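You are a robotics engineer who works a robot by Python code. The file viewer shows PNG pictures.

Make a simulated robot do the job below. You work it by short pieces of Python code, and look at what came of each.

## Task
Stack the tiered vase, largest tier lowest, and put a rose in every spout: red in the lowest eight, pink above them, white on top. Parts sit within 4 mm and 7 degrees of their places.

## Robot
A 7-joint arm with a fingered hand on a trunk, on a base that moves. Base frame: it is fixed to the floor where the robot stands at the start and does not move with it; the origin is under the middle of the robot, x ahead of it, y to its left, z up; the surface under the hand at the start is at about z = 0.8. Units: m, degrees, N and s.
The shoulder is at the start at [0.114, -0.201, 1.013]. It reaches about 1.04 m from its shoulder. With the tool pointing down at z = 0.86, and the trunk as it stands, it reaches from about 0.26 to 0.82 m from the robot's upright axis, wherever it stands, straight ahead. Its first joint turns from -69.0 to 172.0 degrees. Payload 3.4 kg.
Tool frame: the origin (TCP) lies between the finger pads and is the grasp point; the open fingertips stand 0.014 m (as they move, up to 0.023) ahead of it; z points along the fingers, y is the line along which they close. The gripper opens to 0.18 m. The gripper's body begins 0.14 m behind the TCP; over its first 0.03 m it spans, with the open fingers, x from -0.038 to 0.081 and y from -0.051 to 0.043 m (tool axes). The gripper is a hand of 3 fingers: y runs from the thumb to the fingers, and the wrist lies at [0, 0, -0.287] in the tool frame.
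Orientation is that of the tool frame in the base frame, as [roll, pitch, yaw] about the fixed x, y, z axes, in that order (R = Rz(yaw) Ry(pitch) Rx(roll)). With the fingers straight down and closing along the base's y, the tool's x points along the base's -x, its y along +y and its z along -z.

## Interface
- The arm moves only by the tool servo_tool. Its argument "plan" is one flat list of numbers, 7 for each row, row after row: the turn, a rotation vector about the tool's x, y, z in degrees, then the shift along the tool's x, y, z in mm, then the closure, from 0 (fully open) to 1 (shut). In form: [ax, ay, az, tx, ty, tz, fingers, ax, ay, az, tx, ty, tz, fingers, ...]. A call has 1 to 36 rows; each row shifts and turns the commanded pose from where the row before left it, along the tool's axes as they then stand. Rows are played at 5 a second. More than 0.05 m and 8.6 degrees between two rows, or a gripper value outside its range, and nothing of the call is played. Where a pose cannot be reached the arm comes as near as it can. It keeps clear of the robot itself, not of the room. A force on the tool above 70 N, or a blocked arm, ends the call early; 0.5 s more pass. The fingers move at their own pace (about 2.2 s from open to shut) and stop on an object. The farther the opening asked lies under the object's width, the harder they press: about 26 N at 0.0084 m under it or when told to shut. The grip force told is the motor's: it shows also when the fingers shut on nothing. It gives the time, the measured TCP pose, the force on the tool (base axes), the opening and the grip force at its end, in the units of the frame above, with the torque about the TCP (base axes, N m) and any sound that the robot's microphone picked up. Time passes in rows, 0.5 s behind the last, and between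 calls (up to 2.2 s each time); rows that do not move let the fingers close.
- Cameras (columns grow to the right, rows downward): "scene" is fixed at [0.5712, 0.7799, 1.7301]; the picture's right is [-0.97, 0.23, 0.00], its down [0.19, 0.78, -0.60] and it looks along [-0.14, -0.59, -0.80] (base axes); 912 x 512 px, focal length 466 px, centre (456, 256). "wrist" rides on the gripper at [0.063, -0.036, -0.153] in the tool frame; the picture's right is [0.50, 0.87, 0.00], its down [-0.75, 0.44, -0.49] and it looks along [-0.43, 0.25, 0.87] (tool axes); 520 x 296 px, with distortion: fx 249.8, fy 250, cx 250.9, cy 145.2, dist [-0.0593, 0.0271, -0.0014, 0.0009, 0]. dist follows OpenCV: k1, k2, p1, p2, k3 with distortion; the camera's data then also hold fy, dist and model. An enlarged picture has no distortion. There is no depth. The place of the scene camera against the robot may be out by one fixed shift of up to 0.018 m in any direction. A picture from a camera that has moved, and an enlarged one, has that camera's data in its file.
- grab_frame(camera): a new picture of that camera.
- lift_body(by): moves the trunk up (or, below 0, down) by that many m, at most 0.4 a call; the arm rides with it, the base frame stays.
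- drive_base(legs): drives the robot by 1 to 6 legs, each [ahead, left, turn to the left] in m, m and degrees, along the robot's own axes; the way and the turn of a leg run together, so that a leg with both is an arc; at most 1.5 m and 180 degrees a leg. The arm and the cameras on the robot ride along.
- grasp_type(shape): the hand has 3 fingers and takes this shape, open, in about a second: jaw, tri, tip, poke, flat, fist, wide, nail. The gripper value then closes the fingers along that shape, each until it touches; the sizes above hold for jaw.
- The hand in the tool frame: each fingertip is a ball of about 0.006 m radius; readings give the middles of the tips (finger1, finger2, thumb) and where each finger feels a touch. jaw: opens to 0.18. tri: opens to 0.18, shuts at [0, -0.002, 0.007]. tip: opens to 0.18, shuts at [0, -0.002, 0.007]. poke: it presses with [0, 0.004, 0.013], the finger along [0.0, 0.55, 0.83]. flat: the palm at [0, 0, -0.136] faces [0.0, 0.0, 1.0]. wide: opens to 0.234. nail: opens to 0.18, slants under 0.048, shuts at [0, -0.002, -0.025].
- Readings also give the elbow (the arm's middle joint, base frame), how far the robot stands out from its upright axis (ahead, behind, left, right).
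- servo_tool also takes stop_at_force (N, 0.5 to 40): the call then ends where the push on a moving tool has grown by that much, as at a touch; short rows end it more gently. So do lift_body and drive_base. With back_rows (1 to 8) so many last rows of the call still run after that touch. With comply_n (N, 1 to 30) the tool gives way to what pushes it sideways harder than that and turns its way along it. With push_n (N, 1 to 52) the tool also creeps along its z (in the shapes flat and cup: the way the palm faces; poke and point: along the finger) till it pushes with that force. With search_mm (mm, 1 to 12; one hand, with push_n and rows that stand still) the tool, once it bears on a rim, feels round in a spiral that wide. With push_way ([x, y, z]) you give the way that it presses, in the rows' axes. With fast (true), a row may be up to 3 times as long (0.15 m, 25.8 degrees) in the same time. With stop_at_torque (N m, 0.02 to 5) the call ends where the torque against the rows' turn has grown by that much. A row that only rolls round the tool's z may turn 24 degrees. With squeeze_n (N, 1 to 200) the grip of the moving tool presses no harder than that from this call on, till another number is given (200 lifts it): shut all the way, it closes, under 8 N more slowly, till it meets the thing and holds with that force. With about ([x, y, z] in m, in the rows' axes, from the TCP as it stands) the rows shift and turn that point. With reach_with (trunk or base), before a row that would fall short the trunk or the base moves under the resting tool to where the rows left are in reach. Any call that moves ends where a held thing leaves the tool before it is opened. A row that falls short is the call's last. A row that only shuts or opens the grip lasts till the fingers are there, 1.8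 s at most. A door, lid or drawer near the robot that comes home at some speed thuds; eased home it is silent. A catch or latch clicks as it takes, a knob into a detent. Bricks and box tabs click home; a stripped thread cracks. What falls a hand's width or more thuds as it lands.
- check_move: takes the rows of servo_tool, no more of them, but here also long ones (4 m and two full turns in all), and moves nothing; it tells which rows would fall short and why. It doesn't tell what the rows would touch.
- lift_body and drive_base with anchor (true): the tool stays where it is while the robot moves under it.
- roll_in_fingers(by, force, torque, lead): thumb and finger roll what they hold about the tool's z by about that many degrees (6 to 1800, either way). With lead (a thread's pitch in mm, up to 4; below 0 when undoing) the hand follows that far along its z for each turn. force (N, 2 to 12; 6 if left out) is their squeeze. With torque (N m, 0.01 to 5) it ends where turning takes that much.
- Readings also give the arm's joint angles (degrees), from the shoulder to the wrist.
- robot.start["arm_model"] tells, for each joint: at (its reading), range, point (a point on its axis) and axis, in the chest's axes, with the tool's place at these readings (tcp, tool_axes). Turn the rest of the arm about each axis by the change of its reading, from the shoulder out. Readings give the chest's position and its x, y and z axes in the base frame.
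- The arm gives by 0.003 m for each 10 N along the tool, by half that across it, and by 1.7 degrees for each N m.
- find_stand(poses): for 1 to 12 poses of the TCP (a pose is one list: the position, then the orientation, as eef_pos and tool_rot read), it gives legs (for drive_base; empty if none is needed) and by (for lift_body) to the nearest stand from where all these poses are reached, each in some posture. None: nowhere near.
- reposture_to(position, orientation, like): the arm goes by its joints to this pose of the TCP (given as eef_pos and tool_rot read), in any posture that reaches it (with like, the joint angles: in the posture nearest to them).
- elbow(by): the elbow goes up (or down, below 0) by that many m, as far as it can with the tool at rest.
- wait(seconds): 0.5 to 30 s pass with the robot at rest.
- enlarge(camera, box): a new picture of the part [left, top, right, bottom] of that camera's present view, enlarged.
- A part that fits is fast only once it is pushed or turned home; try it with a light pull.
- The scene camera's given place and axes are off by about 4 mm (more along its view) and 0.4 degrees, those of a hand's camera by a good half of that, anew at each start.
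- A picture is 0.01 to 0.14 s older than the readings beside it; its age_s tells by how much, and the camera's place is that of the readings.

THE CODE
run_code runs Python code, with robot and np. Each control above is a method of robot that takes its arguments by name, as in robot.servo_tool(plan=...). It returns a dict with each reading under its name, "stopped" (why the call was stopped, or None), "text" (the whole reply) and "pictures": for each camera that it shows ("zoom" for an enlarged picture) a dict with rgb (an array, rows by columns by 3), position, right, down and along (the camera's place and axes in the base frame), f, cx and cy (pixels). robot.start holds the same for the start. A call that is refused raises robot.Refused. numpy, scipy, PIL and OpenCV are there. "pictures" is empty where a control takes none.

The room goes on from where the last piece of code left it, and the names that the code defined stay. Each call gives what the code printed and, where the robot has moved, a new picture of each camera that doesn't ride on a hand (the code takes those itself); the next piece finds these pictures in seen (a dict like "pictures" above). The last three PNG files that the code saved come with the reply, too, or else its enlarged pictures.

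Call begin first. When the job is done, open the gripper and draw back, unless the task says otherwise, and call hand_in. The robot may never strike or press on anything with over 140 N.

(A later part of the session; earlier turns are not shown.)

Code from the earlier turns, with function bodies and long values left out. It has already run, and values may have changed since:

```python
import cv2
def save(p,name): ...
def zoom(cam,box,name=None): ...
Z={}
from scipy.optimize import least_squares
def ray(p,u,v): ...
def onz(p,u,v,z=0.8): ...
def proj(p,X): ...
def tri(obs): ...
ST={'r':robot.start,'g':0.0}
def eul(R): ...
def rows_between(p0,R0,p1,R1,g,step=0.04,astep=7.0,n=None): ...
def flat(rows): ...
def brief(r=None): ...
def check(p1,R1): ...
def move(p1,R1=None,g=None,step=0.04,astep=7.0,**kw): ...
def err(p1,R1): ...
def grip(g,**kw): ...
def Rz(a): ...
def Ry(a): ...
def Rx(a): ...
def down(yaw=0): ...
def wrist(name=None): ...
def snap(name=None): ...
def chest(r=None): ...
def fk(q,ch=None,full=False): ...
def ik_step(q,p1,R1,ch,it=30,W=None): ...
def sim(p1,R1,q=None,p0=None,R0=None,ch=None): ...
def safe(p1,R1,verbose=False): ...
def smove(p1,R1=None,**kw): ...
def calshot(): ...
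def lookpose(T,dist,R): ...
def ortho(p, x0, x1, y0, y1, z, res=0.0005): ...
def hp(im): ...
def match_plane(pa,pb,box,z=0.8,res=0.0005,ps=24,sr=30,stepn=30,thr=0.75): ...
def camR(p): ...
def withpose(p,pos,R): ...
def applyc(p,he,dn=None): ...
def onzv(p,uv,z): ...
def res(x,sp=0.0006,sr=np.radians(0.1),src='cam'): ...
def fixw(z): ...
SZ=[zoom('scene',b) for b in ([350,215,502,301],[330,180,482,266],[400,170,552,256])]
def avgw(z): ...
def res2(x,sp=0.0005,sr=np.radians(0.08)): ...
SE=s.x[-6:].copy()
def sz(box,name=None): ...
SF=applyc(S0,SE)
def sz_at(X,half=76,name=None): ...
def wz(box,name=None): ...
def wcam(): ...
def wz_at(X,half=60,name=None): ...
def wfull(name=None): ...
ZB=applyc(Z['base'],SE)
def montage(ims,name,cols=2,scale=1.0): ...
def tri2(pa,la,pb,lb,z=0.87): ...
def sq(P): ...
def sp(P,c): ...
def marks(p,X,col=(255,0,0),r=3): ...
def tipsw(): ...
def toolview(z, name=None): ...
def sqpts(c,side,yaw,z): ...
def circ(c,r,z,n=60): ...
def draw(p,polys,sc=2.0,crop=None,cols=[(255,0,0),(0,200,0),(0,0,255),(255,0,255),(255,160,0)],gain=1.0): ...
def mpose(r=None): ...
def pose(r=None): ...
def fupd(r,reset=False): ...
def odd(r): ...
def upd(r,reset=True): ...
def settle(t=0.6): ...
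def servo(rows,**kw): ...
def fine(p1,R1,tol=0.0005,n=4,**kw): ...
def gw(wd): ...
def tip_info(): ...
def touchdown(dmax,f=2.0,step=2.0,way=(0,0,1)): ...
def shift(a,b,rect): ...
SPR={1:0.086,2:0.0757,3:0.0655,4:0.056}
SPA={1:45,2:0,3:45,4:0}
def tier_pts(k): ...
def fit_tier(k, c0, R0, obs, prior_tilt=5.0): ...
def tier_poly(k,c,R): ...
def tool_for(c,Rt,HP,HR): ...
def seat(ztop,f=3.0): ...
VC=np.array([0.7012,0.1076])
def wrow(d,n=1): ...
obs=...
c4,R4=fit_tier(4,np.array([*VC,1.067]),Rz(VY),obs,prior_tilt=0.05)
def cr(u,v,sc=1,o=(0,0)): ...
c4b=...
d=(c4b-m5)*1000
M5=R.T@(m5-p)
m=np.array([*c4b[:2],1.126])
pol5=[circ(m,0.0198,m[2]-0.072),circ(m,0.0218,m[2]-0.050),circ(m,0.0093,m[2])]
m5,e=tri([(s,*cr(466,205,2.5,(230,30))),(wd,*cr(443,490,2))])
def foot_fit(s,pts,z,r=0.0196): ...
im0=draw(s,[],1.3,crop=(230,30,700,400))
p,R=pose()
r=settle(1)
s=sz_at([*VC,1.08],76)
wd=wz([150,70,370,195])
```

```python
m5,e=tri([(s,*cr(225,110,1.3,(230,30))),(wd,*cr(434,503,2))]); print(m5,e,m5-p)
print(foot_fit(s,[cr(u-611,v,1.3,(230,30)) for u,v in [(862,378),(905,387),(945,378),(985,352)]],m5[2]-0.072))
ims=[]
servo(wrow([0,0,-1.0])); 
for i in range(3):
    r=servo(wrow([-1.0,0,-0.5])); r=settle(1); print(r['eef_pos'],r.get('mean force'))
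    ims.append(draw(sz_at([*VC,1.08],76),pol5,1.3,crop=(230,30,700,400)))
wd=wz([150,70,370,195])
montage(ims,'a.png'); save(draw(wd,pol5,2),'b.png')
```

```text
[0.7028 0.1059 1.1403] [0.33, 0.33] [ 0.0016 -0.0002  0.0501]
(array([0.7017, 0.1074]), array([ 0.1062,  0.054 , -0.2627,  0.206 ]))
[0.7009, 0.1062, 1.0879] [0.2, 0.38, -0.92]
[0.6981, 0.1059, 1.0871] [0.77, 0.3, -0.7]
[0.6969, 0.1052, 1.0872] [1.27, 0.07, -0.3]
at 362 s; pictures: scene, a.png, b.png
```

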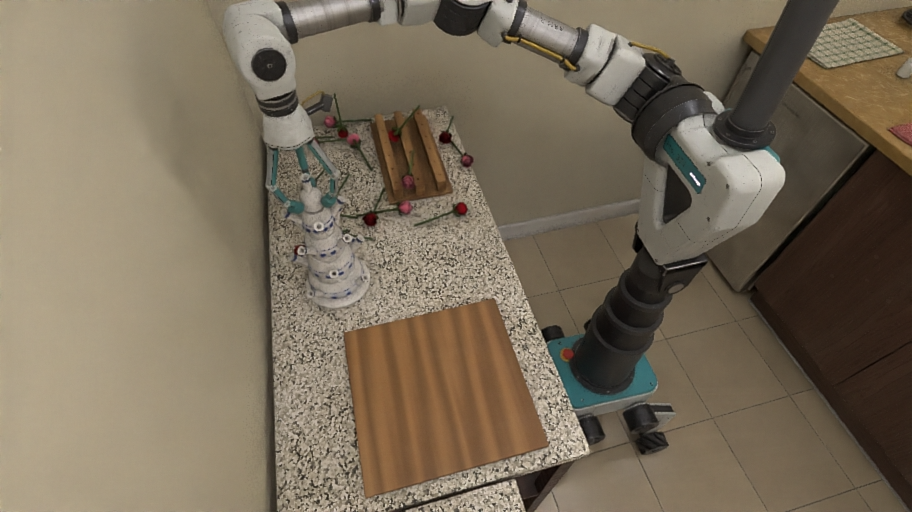

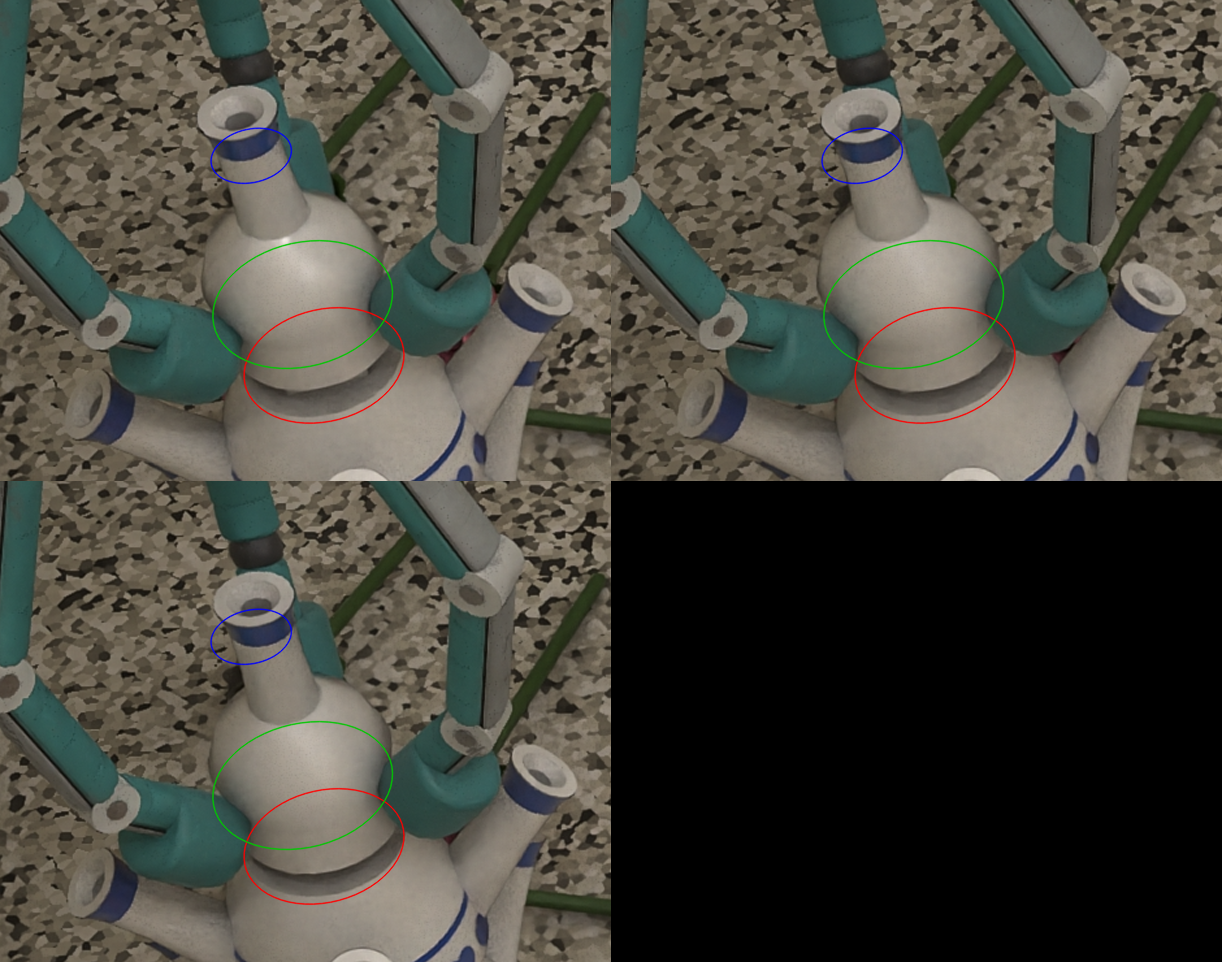

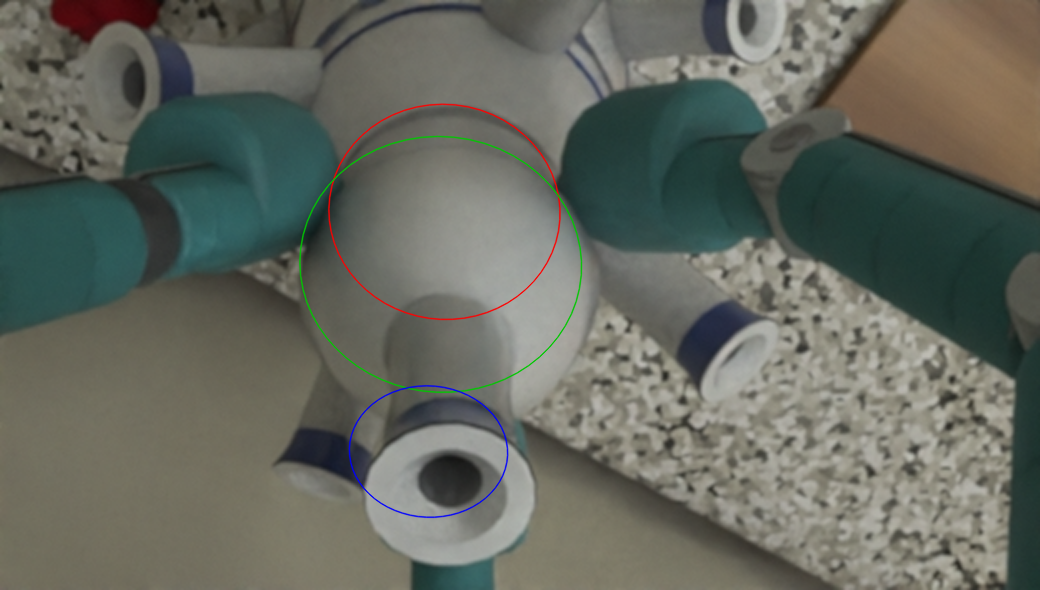

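```python
r=servo(wrow([1.5,0,-1.0])); r=settle(1); print(r['eef_pos'],r.get('mean force'))
for i in range(6):
    f=np.array(r['mean force'])
    if f[2]>1.0: break
    r=servo(wrow([np.clip(f[0]*0.7,-0.7,0.7),np.clip(f[1]*0.7,-0.7,0.7),-2.0],2)); r=settle(1); print(r['eef_pos'],r.get('mean force'))
tip_info()
s=sz_at([*VC,1.08],76); wd=wz([150,70,370,195])
save(draw(s,pol5,2.5,crop=(230,30,700,400)),'a.png'); save(draw(wd,pol5,2),'b.png')
```

```text
[0.6999, 0.1061, 1.0868] [-0.15, 0.56, -0.56]
[0.6995, 0.1056, 1.0851] [0.09, -0.3, -0.57]
[0.6991, 0.1069, 1.0808] [0.38, -0.14, -0.55]
[0.6994, 0.1058, 1.0787] [0.97, 0.09, -0.64]
[0.7009, 0.1058, 1.0775] [-0.15, -0.12, 1.42]
 tips [[22.6, 11.9, 7.1], [-21.2, 14.1, 6.9], [0.3, -25.5, 7.9]] touch [[0.0178, 0.0102, 0.006], [-0.0165, 0.0107, 0.0057], [0.0001, -0.0199, 0.005]] w 0.0405 gf 7.0
at 372 s; pictures: scene, a.png, b.png
```

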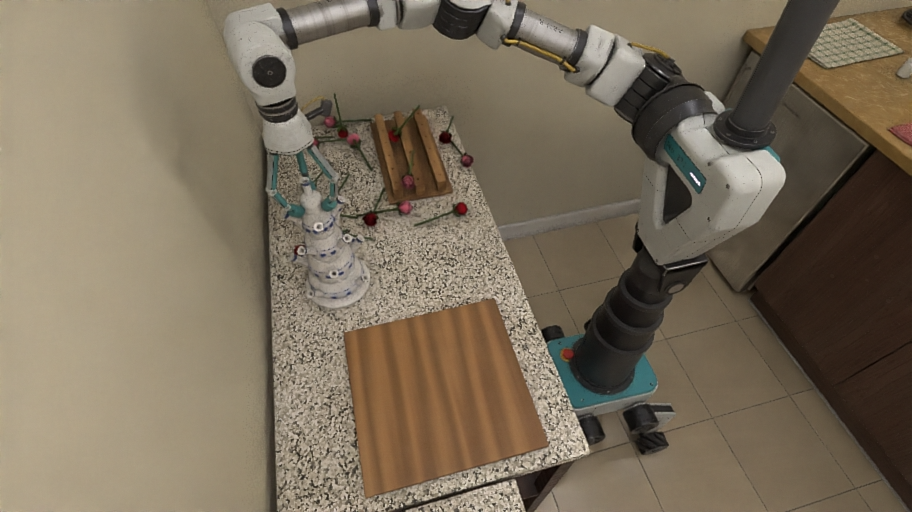

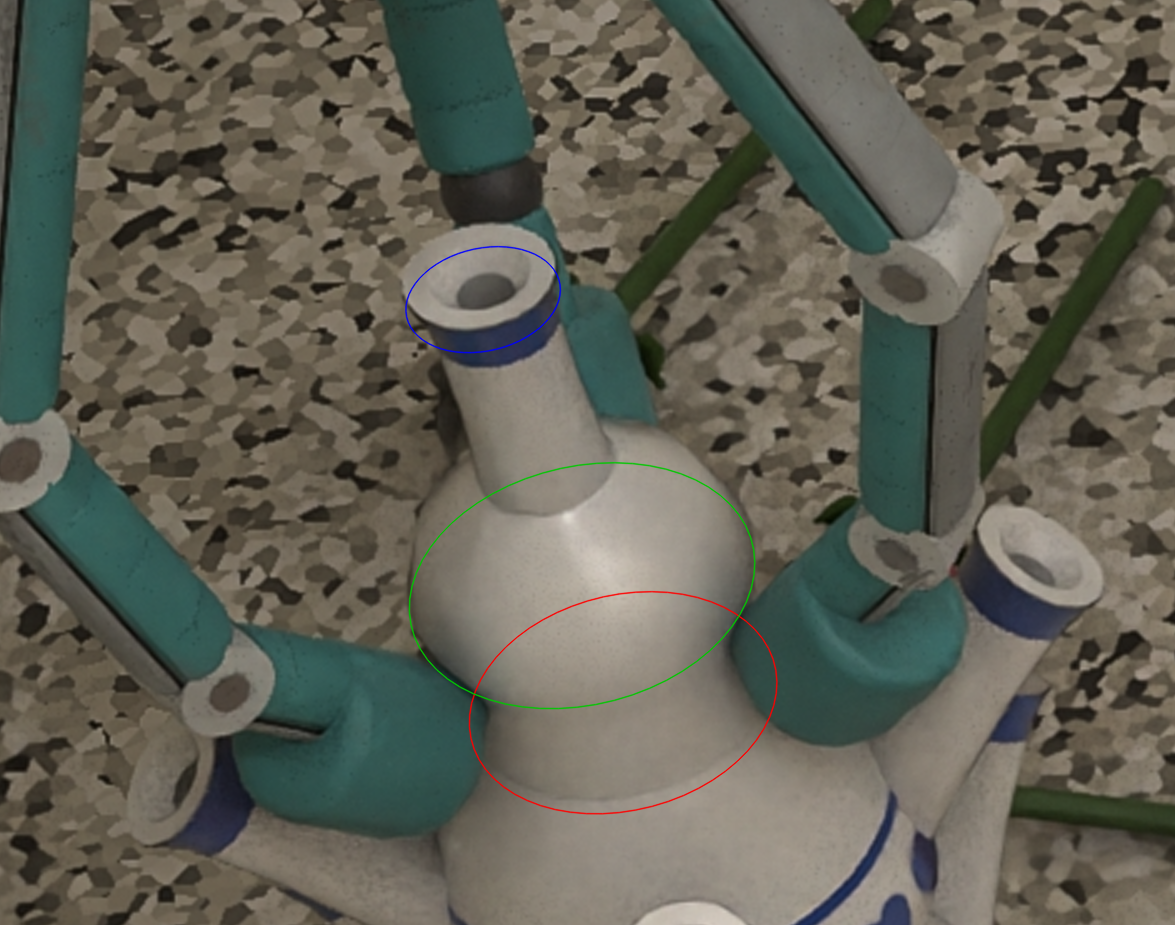

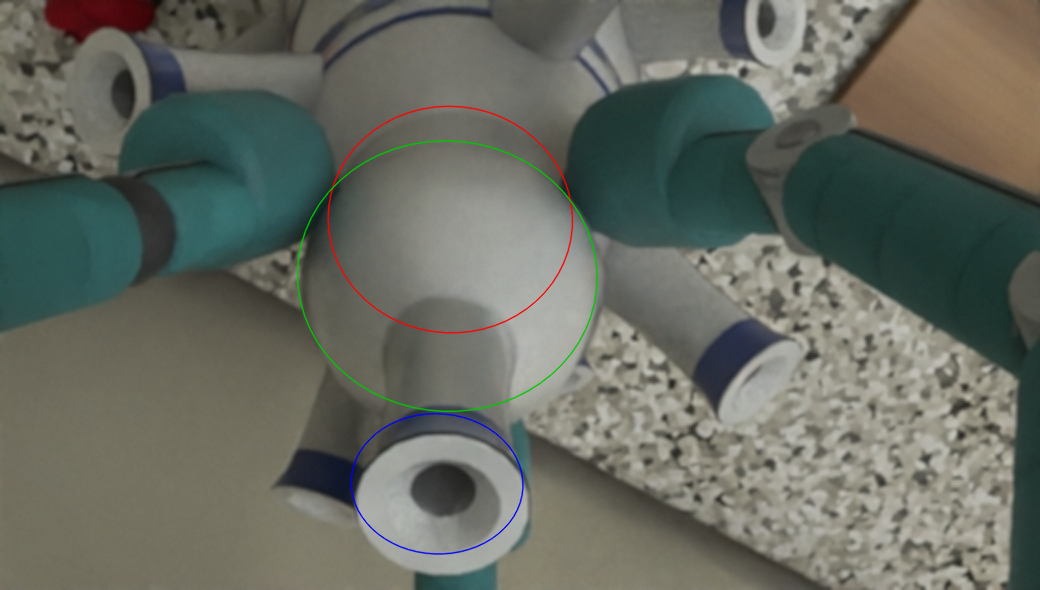

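```python
grip(gw(0.058)); settle(0.5); tip_info()
p,R=pose(); move(p+[0,0,0.09],R,step=0.012); settle()
VW=[wz([120,40,400,200])]
smove([0.52,0.02,1.2],down(0)); settle()
VS=[sz_at([*VC,1.07],76),sz_at([*VC,0.91],76)]
VW.append(wz_at([*VC,1.0],130))
montage(VS,'a.png',cols=1); montage(VW,'b.png',cols=1,scale=2)
```

```text
tips [[29.6, 17.5, 7.5], [-31.1, 18.6, 8.4], [-0.1, -34.9, 7.4]] touch None w 0.0573 gf 0.0
at 379 s; pictures: scene, a.png, b.png
```

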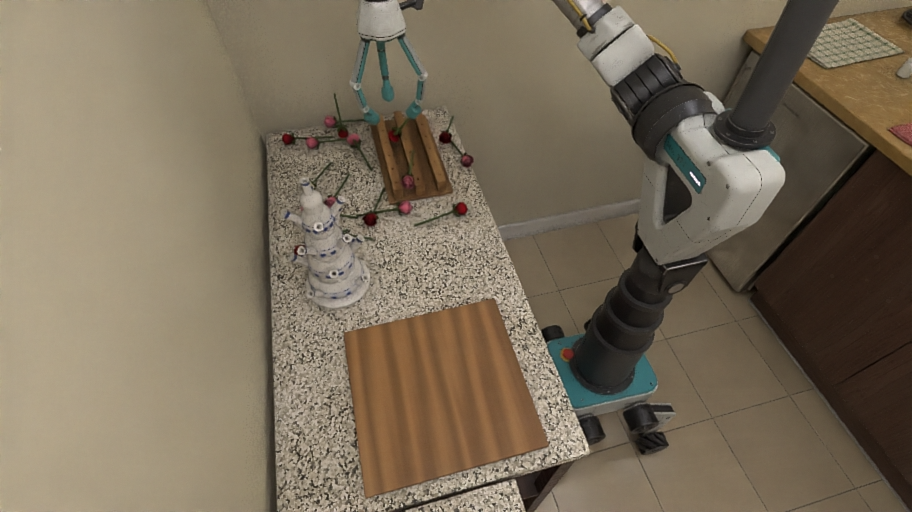

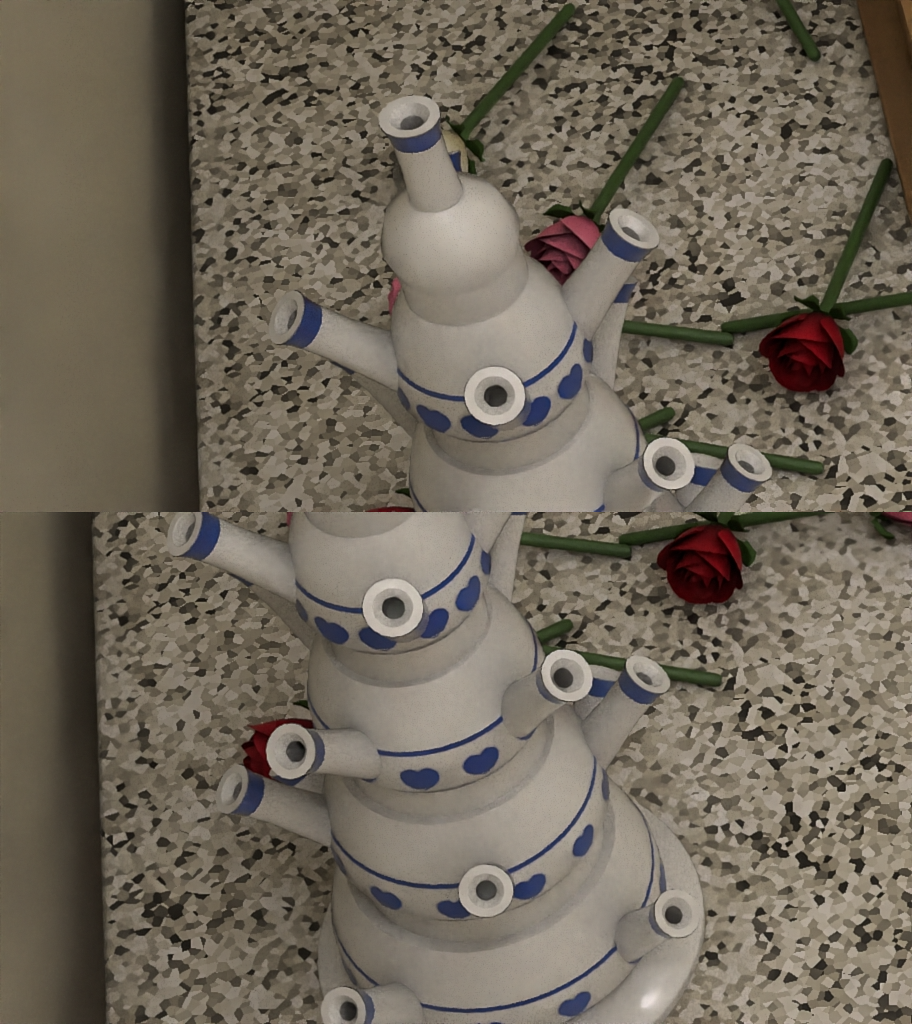

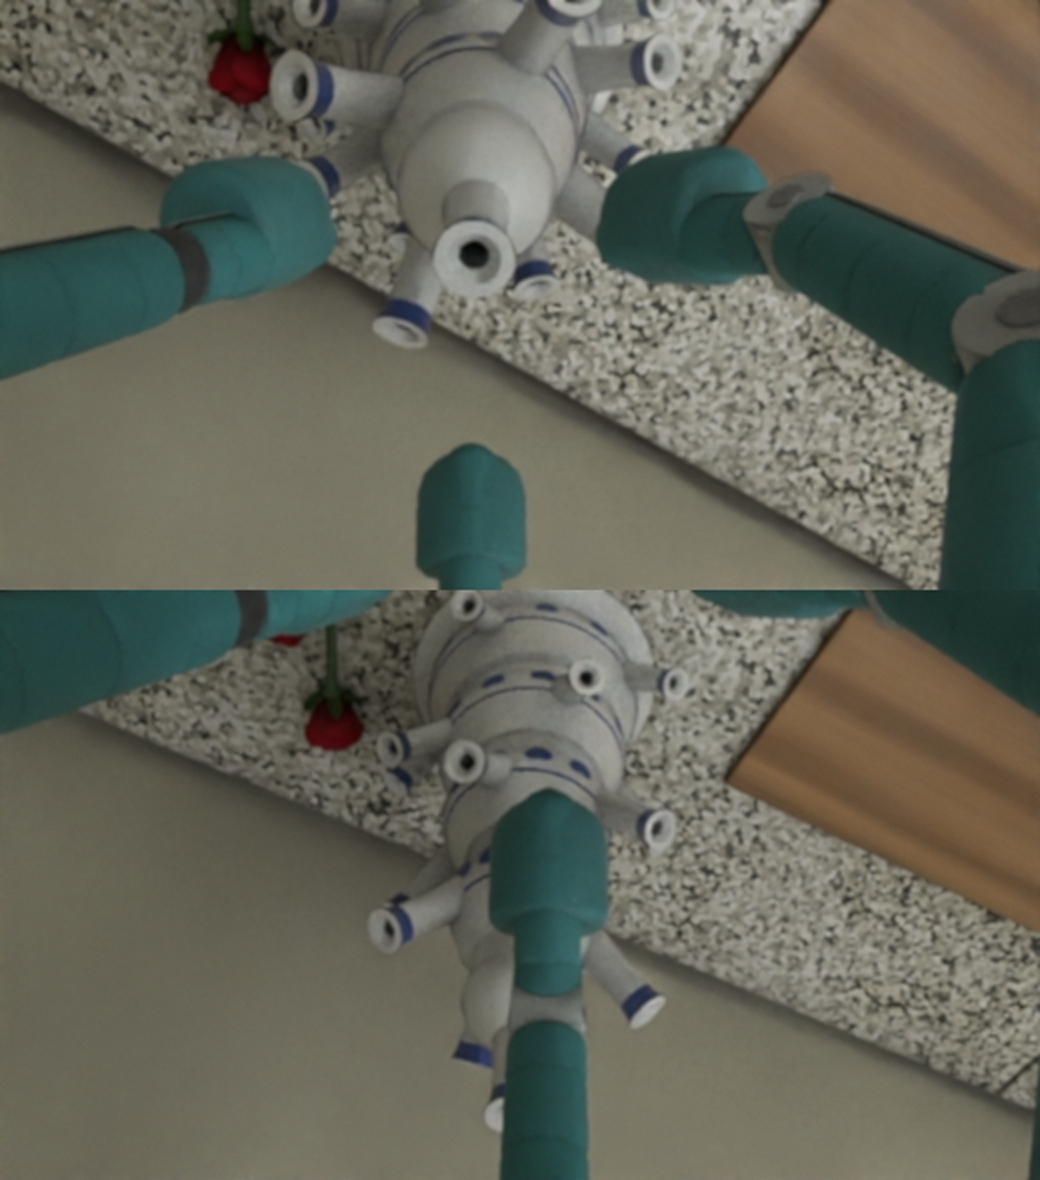

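```python
ZTOP={1:0.8745,2:0.9385,3:1.0025,4:1.0667}
VC=np.array([0.7010,0.1073]); VY=7.3
def spouts(th=45):
    S={}
    for k in (1,2,3,4):
        for j in range(4):
            a=np.radians(VY+SPA[k]+90*j); r=np.array([np.cos(a),np.sin(a),0])
            S[k,j]=(np.array([*VC,ZTOP[k]-0.0055])+SPR[k]*r, r*np.sin(np.radians(th))+np.array([0,0,np.cos(np.radians(th))]))
    S[5,0]=(np.array([*VC,1.1295]),np.array([0,0,1.]))
    return S
def ring(c,a,r,n=40):
    u=np.cross(a,[0.3,0.2,1.]);u/=np.linalg.norm(u);v=np.cross(a,u);t=np.linspace(0,2*np.pi,n)
    return c+r*(np.outer(np.cos(t),u)+np.outer(np.sin(t),v))
def spoly(S,keys=None):
    out=[]
    for k,(m,a) in S.items():
        if keys is None or k in keys: out.append(np.r_[ring(m,a,0.0093),[m],[m-a*0.036],ring(m-a*0.036,a,0.008)])
    return out
montage([draw(VS[0],spoly(spouts(th),[(4,0),(4,1),(4,2),(5,0),(3,1)]),2,crop=(240,70,720,500),cols=[(255,0,0)]) for th in (38,45)],'a.png')
grip(0.0)
R=down(240)
smove([0.52,0.0,1.2],down(120)); smove([0.55,-0.12,1.13],R); settle(); print(ST['r']['elbow'],ST['r']['stands out'])
RV=[wfull('b.png')]
```

```text
[0.2211, -0.2166, 1.3179] [0.648, 0.268, 0.251, 0.601]
at 390 s; pictures: scene, a.png, b.png
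```

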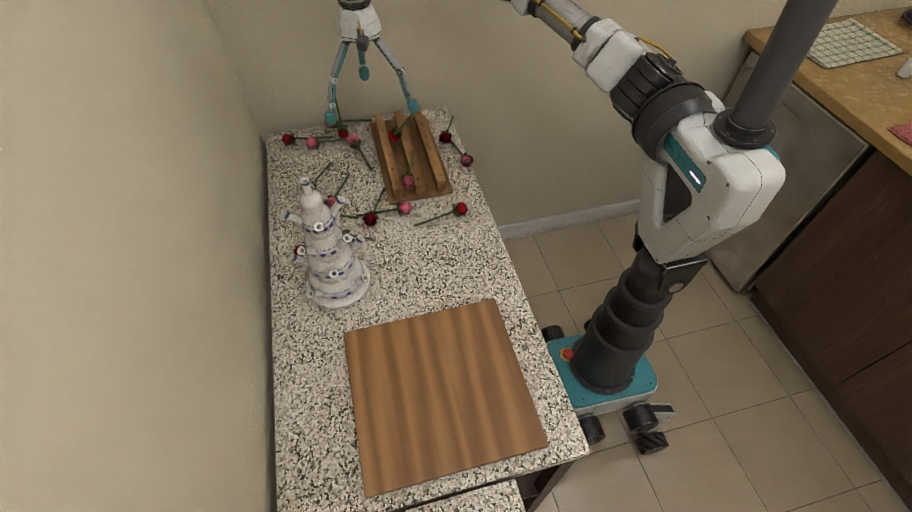

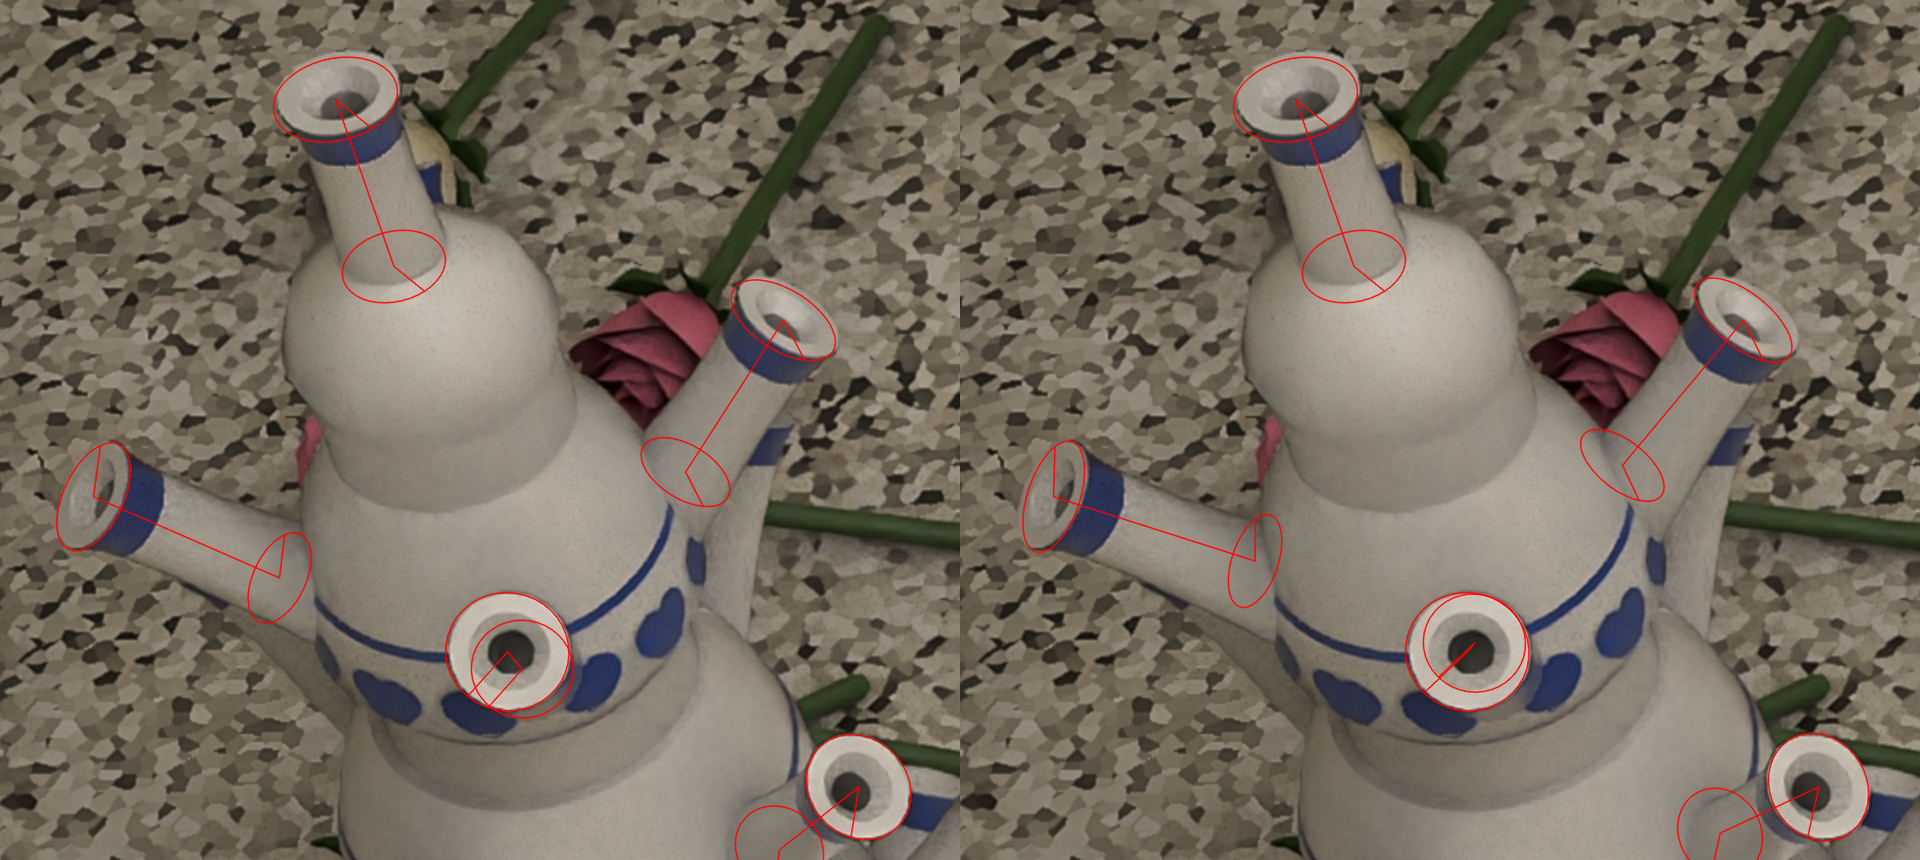

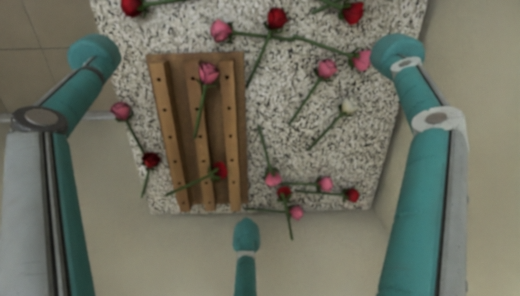

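```python
def wtiles(boxes): return [wz(b) for b in boxes]
def stitch(tiles,f=750,size=(1560,888)):
    # one big undistorted picture from the tiles of one pose
    base=dict(tiles[0]); base.update(f=f,cx=250.9*f/250,cy=145.2*f/250); base.pop('dist',None); base.pop('fy',None)
    out=np.zeros((size[1],size[0],3),np.uint8)
    U,V=np.meshgrid(np.arange(size[0]),np.arange(size[1])); x=(U-base['cx'])/f; y=(V-base['cy'])/f
    for t in tiles:
        u=(t['cx']+t['f']*x).astype(np.float32); v=(t['cy']+t['f']*y).astype(np.float32)
        h,w_=t['rgb'].shape[:2]; m=(u>=0)&(u<=w_-1)&(v>=0)&(v<=h-1)
        out[m]=cv2.remap(t['rgb'],u,v,cv2.INTER_CUBIC)[m]
    base['rgb']=out; return base
def wbig():
    T=[]
    for v0 in (0,95,190):
        for u0 in (0,168,336): T.append(wz([u0,v0,u0+184,v0+105]))
    return stitch(T)
RB=[wbig()]; save(RB[0],'a.png')
smove([0.47,-0.13,1.12],down(285)); settle(); print(ST['r']['elbow'],ST['r']['stands out'],ST['r']['joint angles'])
RB.append(wbig()); save(RB[1],'b.png')
```

```text
safe? False q [ 105.   72.  -76.   92.  -86.  115. -172.] E 0.0209 ymin -0.258 xmax 0.535 | would fall short: row 3 (row 3: joint 7 at its end (1 is at the shoulder); short by 0.012 m and 7.0 degrees; another posture of the arm reaches the last pose; with reach_with the robot looks for a place from which the rows are in reach)
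Traceback (most recent call last):
  File "code65", line 18, in <module>
    smove([0.47,-0.13,1.12],down(285)); settle(); print(ST['r']['elbow'],ST['r']['stands out'],ST['r']['joint angles'])
    ~~~~~^^^^^^^^^^^^^^^^^^^^^^^^^^^^^
  File "code11", line 39, in smove
    if not safe(p1,R1): raise RuntimeError('unsafe')
                        ^^^^^^^^^^^^^^^^^^^^^^^^^^^^
RuntimeError: unsafe
at 390 s; pictures: scene, a.png
```

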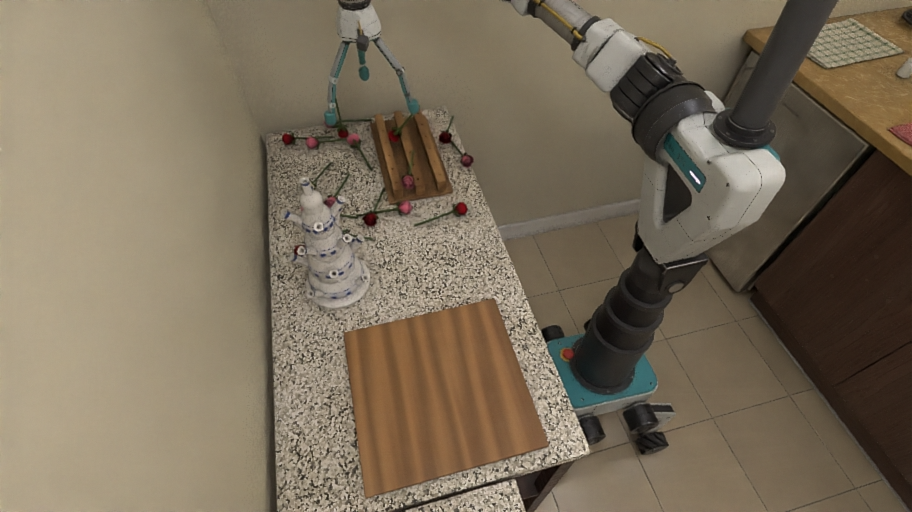

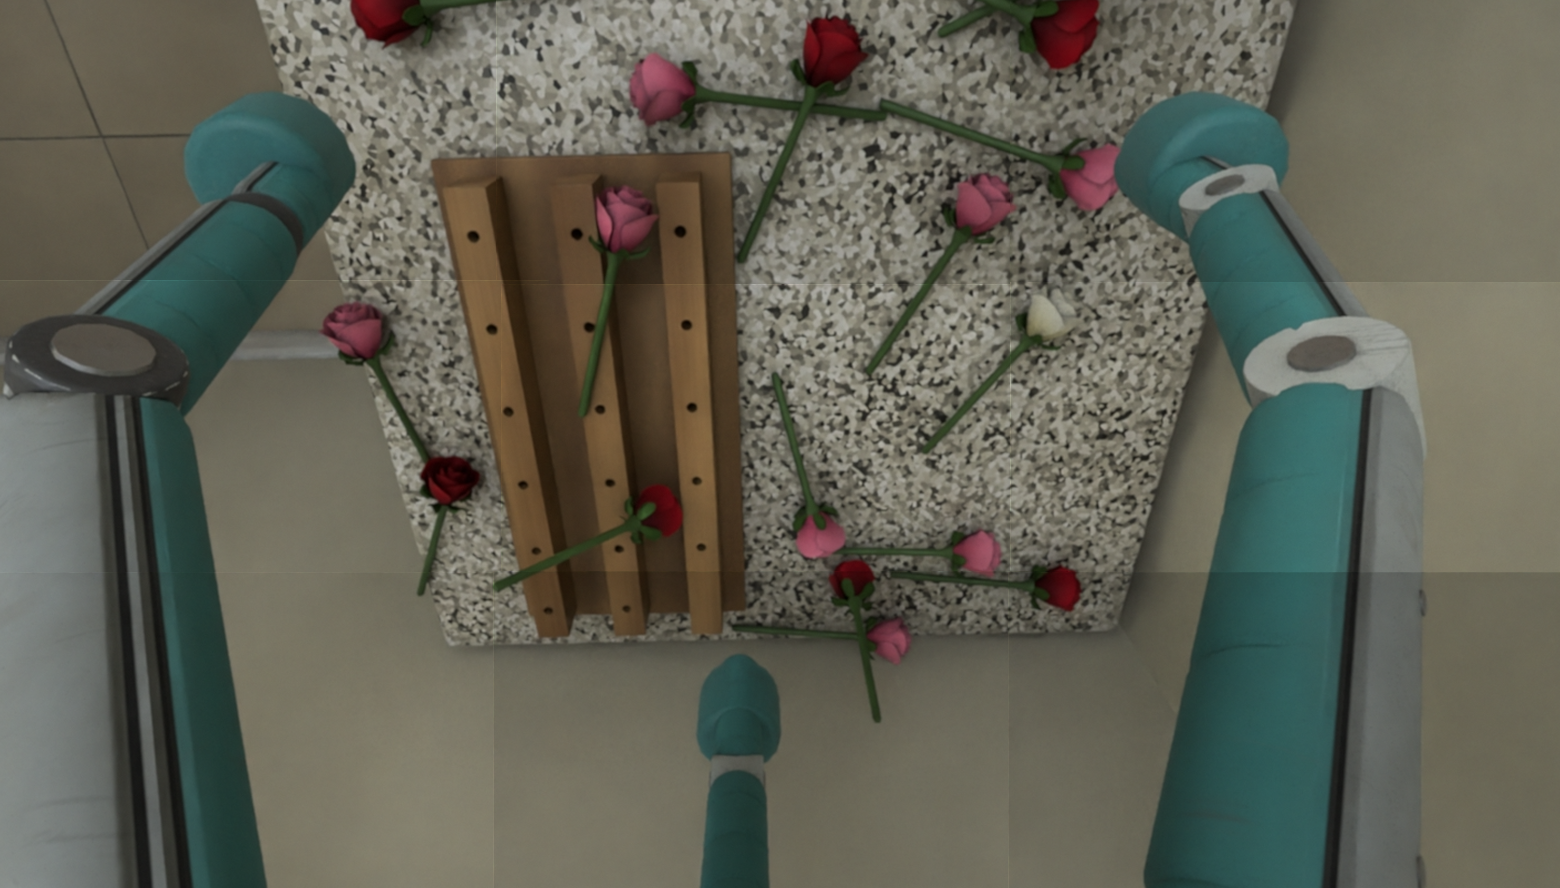

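```python
smove([0.48,-0.05,1.12],down(130)); smove([0.42,-0.08,1.10],down(10))
R=down(-30)@Ry(-8)
print(safe([0.42,-0.24,1.06],down(-30),True))
q,E,P=sim([0.42,-0.22,1.06],down(-30)); print(P[-1])
print(ST['r']['joint angles'])
```

```text
safe? True q [ 138.   85. -118.   88.  -87.  107.  121.] E 0.0 ymin -0.311 xmax 0.42 | every row is in reach
True
[[ 0.0339  0.1758  1.2146]
 [ 0.0331  0.1009  1.2144]
 [ 0.0388 -0.0143  1.2212]
 [ 0.0833 -0.2807  1.2459]
 [ 0.194  -0.3042  1.2797]
 [ 0.42   -0.2199  1.3472]
 [ 0.42   -0.22    1.2922]]
[137.1, 75.2, -115.1, 104.3, -75.5, 104.7, 108.1]
at 398 s; pictures: scene
```

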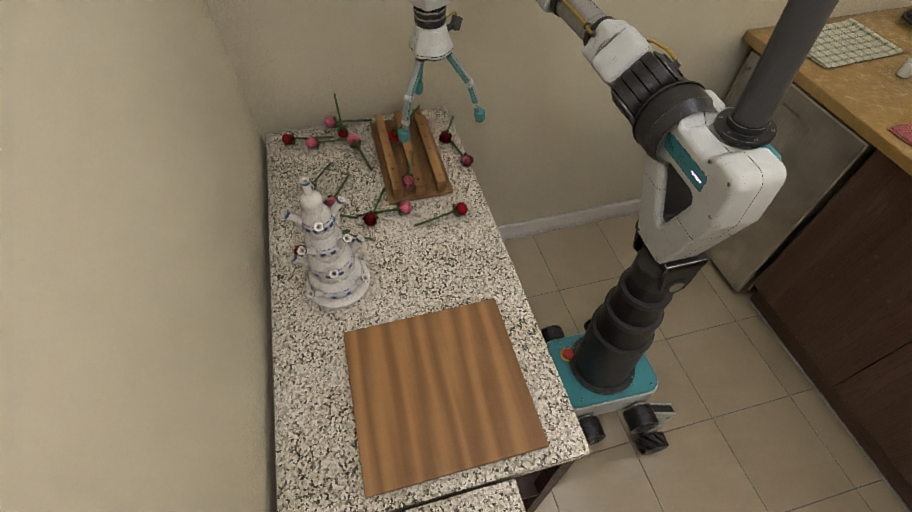

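```python
smove([0.42,-0.26,1.08],down(-30)); settle(); print(ST['r']['elbow'],ST['r']['stands out'],ST['r']['joint angles'])
RB.append(wbig()); save(RB[1],'a.png')
```

```text
[0.081, -0.2807, 1.2467] [0.527, 0.27, 0.251, 0.678] [135.0, 85.7, -111.1, 85.6, -89.2, 110.6, 119.0]
at 400 s; pictures: scene, a.png
```

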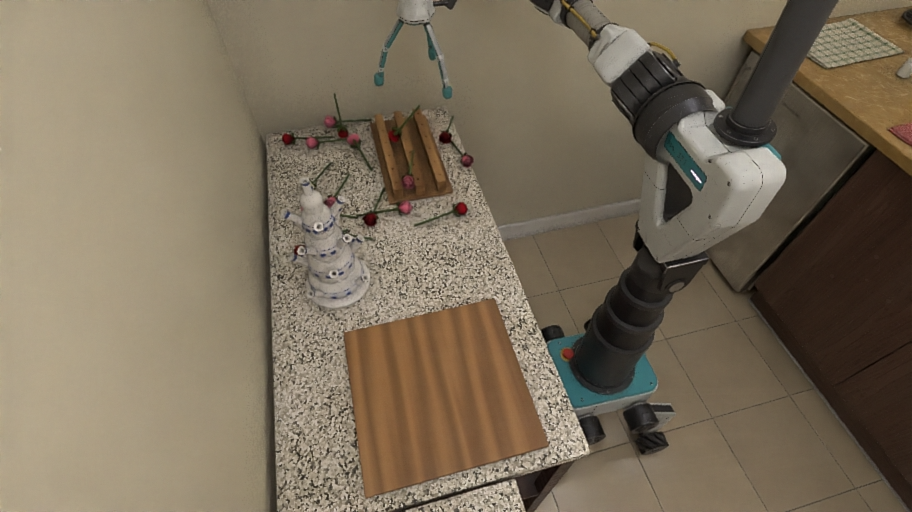

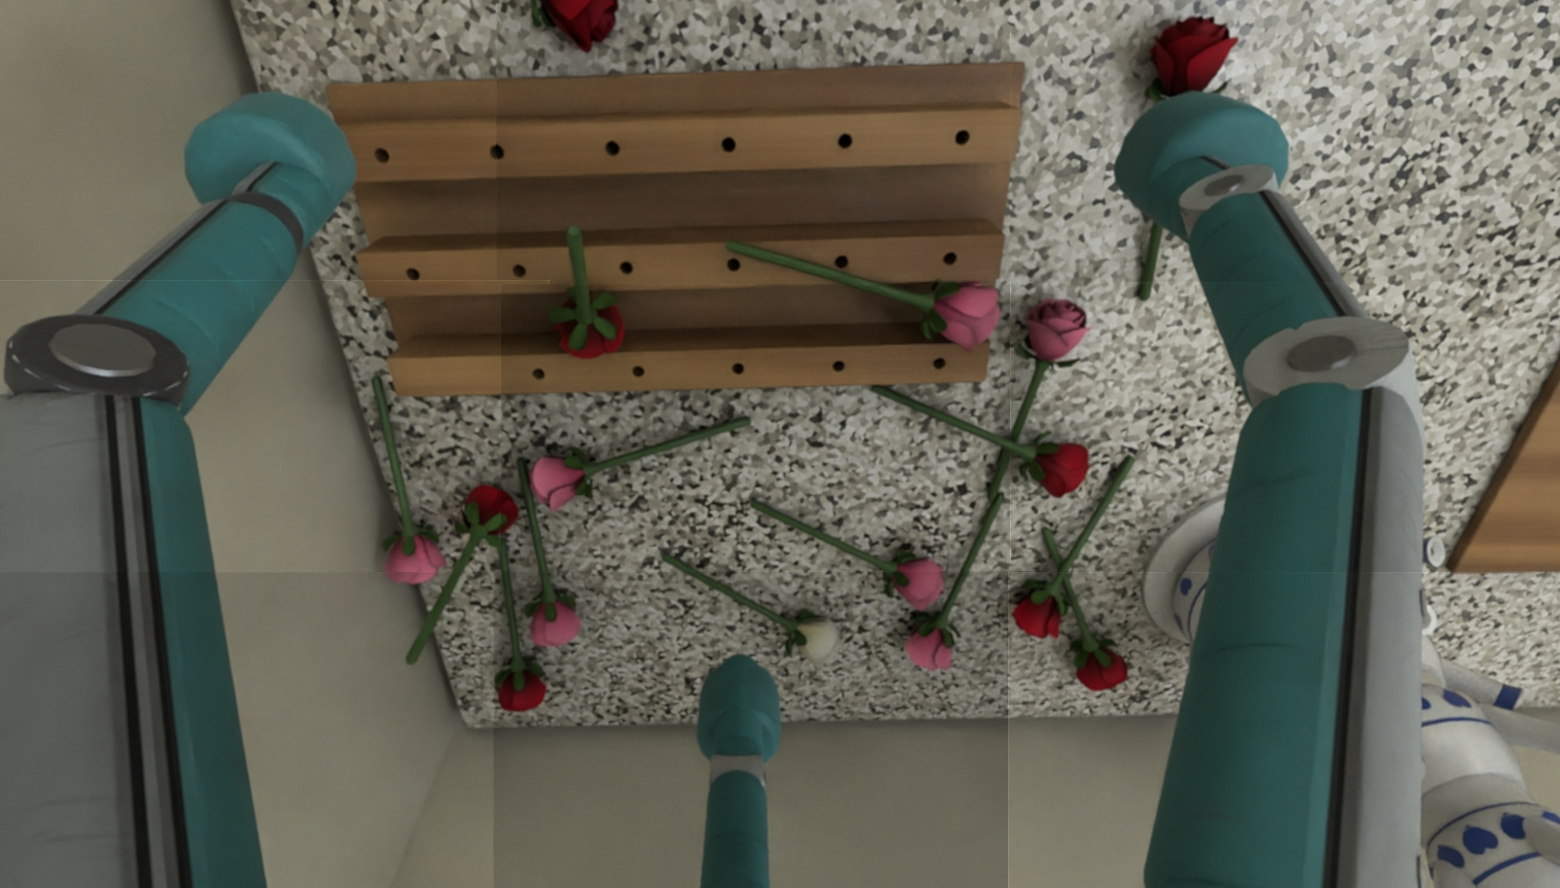

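```python
SZF=[applyc(q,SE) for q in SZ]
RO={}
def rose(name,neck,tip):
    n_,e1=tri(neck); t_,e2=tri(tip); d=t_-n_; L=np.linalg.norm(d); d/=L
    RO[name]=(n_,t_); print(name,'neck',n_,'tip',t_,'L %.4f'%L,'az %.0f el %.0f'%(np.degrees(np.arctan2(d[1],d[0])),np.degrees(np.arcsin(d[2]))),e1[0],e2[0])
A,B=RB
for nm,a,b,c_,d_ in [('Pa',(700,96),(884,117),(1042,365),(993,497)),('Rb',(810,90),(742,260),(1030,454),(876,389)),('Pb',(1055,163),(882,105),(944,620),(999,496)),('Pc',(960,236),(870,372),(890,567),(753,504)),('W',(1027,342),(925,451),(790,626),(663,553)),('Pd',(811,505),(776,375),(590,470),(749,422)),('Pe',(948,553),(843,552),(548,595),(524,461)),('Rc',(1030,586),(888,574),(517,662),(503,538)),('Rd',(853,595),(877,721),(480,530),(411,662)),('Pf',(860,637),(734,627),(408,530),(377,379)),('Re',(632,526),(497,586),(584,312),(573,230)),('Pg',(616,258),(584,415),(930,304),(728,246))]:
    rose(nm,[(A,*a),(B,*c_)],[(A,*b),(B,*d_)])
rose('Ra',[(A,425,5),(SZF[2],325,247)],[(B,1144,297),(SZF[2],90,330)])
rose('Rf',[(B,1055,588),(ZB,390,12)],[(B,1131,457),(ZB,647,53)])
rose('Rg',[(B,1089,640),(ZB,268,102)],[(B,1046,530),(SZF[1],110,297)])
s=sz([370,95,522,181],'a.png'); SR1=s
SR2=sz([265,85,417,171],'b.png')
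for uv0,uv1 in [((473,236),(962,137)),((577,233),(950,258)),((680,231),(939,363)),((547,610),(382,155)),((626,608),(413,273)),((701,547),(538,373))]:
    print('hole',tri([(A,*uv0),(B,*uv1)]))
print('corner',tri([(A,1119,628),(B,468,725)]))
```

```text
Pa neck [ 0.53   -0.0814  0.8187] tip [ 0.6358 -0.0922  0.806 ] L 0.1071 az -6 el -7 0.79 0.56
Rb neck [ 0.5917 -0.078   0.8202] tip [ 0.553  -0.1783  0.8045] L 0.1086 az -111 el -8 0.92 0.18
Pb neck [ 0.7371 -0.1158  0.8179] tip [ 0.6351 -0.0868  0.8043] L 0.1069 az 164 el -7 0.11 0.63
Pc neck [ 0.6878 -0.1596  0.8162] tip [ 0.6418 -0.2568  0.804 ] L 0.1083 az -115 el -6 0.25 0.05
W neck [ 0.7421 -0.2293  0.8177] tip [ 0.6888 -0.3231  0.7989] L 0.1094 az -120 el -10 0.63 0.26
Pd neck [ 0.6055 -0.363   0.8142] tip [ 0.5765 -0.2591  0.8044] L 0.1083 az 106 el -5 1.68 0.17
Pe neck [ 0.7136 -0.4064  0.815 ] tip [ 0.6325 -0.4282  0.7735] L 0.0937 az -165 el -26 0.4 8.54
Rc neck [ 0.7851 -0.4416  0.812 ] tip [ 0.671  -0.4358  0.8036] L 0.1146 az 177 el -4 0.17 0.3
Rd neck [ 0.6401 -0.4357  0.8323] tip [ 0.6397 -0.4362  0.9496] L 0.1174 az -131 el 90 2.16 0.36
Pf neck [ 0.6512 -0.4922  0.8182] tip [ 0.5458 -0.4948  0.802 ] L 0.1067 az -179 el -9 1.2 0.1
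Re neck [ 0.4784 -0.3434  0.8652] tip [ 0.4148 -0.3237  0.9497] L 0.1076 az 163 el 52 0.07 0.15
Pg neck [ 0.48   -0.1629  0.8527] tip [ 0.45   -0.2691  0.8454] L 0.1106 az -106 el -4 0.78 0.08
Ra neck [ 0.3835 -0.0373  0.8151] tip [ 0.4934 -0.023   0.8035] L 0.1113 az 7 el -6 0.26 0.05
Rf neck [ 0.7083 -0.0389  0.8165] tip [ 0.6051 -0.003   0.803 ] L 0.1101 az 161 el -7 0.47 0.25
Rg neck [ 0.7617 -0.0021  0.8149] tip [ 0.6652 -0.0485  0.803 ] L 0.1077 az -154 el -6 0.67 0.57
hole (array([ 0.3975, -0.1538,  0.8429]), [0.26, 0.26])
hole (array([ 0.4576, -0.152 ,  0.8424]), [0.22, 0.22])
hole (array([ 0.5175, -0.1506,  0.8432]), [0.52, 0.52])
hole (array([ 0.4044, -0.4382,  0.8435]), [0.59, 0.59])
hole (array([ 0.4643, -0.4372,  0.8424]), [0.42, 0.42])
hole (array([ 0.5232, -0.3791,  0.8424]), [0.39, 0.39])
corner (array([ 0.881 , -0.5048,  0.793 ]), [0.54, 0.54])
at 400 s; pictures: a.png, b.png
```

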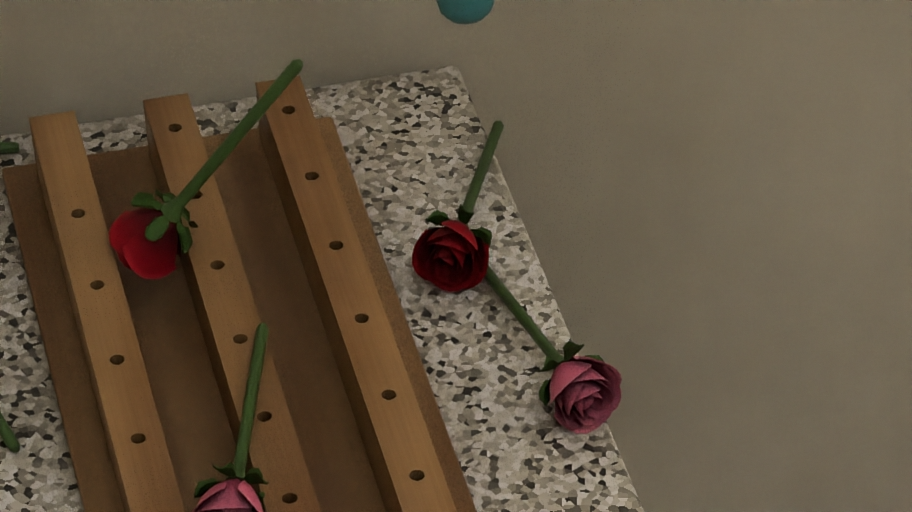

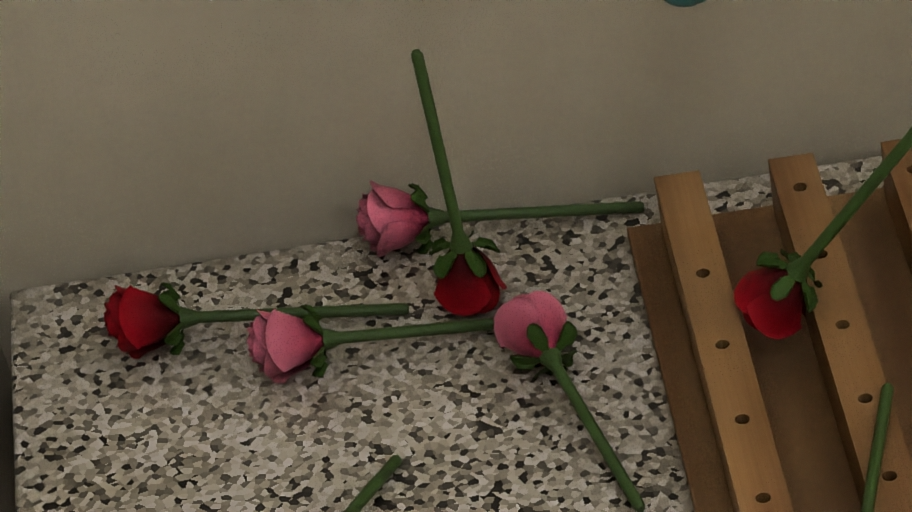

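```python
rose('Ph',[(A,373,363),(SR1,556,358)],[(A,425,455),(SR1,490,275)])
rose('Rh',[(A,443,508),(SR1,466,212)],[(A,421,595),(SR1,499,123)])
rose('Pe',[(A,948,553),(B,548,595),(SR2,330,338)],[(B,524,461),(SR2,497,324)])
rose('Rc',[(A,1030,586),(B,517,662),(SR2,188,317)],[(A,888,574),(SR2,409,309)])
rose('Pf',[(B,408,530),(SR2,437,217)],[(A,734,627),(B,377,379),(SR2,644,206)])
rose('Rd',[(B,480,530),(SR2,459,238)],[(A,877,721),(B,411,662),(SR2,418,52)])
ZC=applyc(Z['corner'],SE)
def vline(obs):
    rs=[ray(*o) for o in obs]
    def f(c): return [np.cross(np.r_[c-o[:2],0],np.r_[d[:2],0]/np.linalg.norm(d[:2]))[2] for o,d in rs]
    s=least_squares(f,[0.9,-0.55]); return s.x,s.fun
print(vline([(A,1150,675),(A,1172,710),(B,440,765),(B,405,845),(ZC,147,150),(ZC,195,280),(ZC,240,385)]))
print([onz(SF,*uv,0.80) for uv in [(265,134),(278,510),(448,106)]])
ca=A['rgb'][560:800,1040:1260]; cb=B['rgb'][650:888,340:560]
def stretch(im):
    g=cv2.cvtColor(im,cv2.COLOR_RGB2GRAY).astype(np.float32); m=np.median(g)
    return np.dstack([np.clip((g-m)*6+128,0,255).astype(np.uint8)]*3)
montage([stretch(ca),stretch(cb)],'a.png',scale=2); save(stretch(ZC['rgb'][:,:400]),'b.png')
```

```text
Ph neck [ 0.3089 -0.2432  0.8209] tip [ 0.3255 -0.3171  0.8161] L 0.0759 az -77 el -4 0.08 0.76
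Rh neck [ 0.3294 -0.3612  0.8206] tip [ 0.2865 -0.4617  0.7988] L 0.1113 az -113 el -11 2.87 0.34
Pe neck [ 0.7129 -0.406   0.8157] tip [ 0.6242 -0.4211  0.7896] L 0.0937 az -170 el -16 0.51 8.88
Rc neck [ 0.7829 -0.4402  0.8145] tip [ 0.6727 -0.439   0.8007] L 0.1111 az 179 el -7 1.21 0.82
Pf neck [ 0.6523 -0.4933  0.8166] tip [ 0.5448 -0.4934  0.804 ] L 0.1083 az -180 el -7 1.16 1.1
Rd neck [ 0.6387 -0.4358  0.8402] tip [ 0.6394 -0.4359  0.9498] L 0.1096 az -11 el 90 2.27 0.29
(array([ 0.8953, -0.5223]), array([-0.0002,  0.    ,  0.0007, -0.0007, -0.0019,  0.002 , -0.    ]))
[array([ 0.8786, -0.503 ,  0.8   ]), array([0.847, 0.573, 0.8  ]), array([ 0.2916, -0.5152,  0.8   ])]
at 400 s; pictures: a.png, b.png
```

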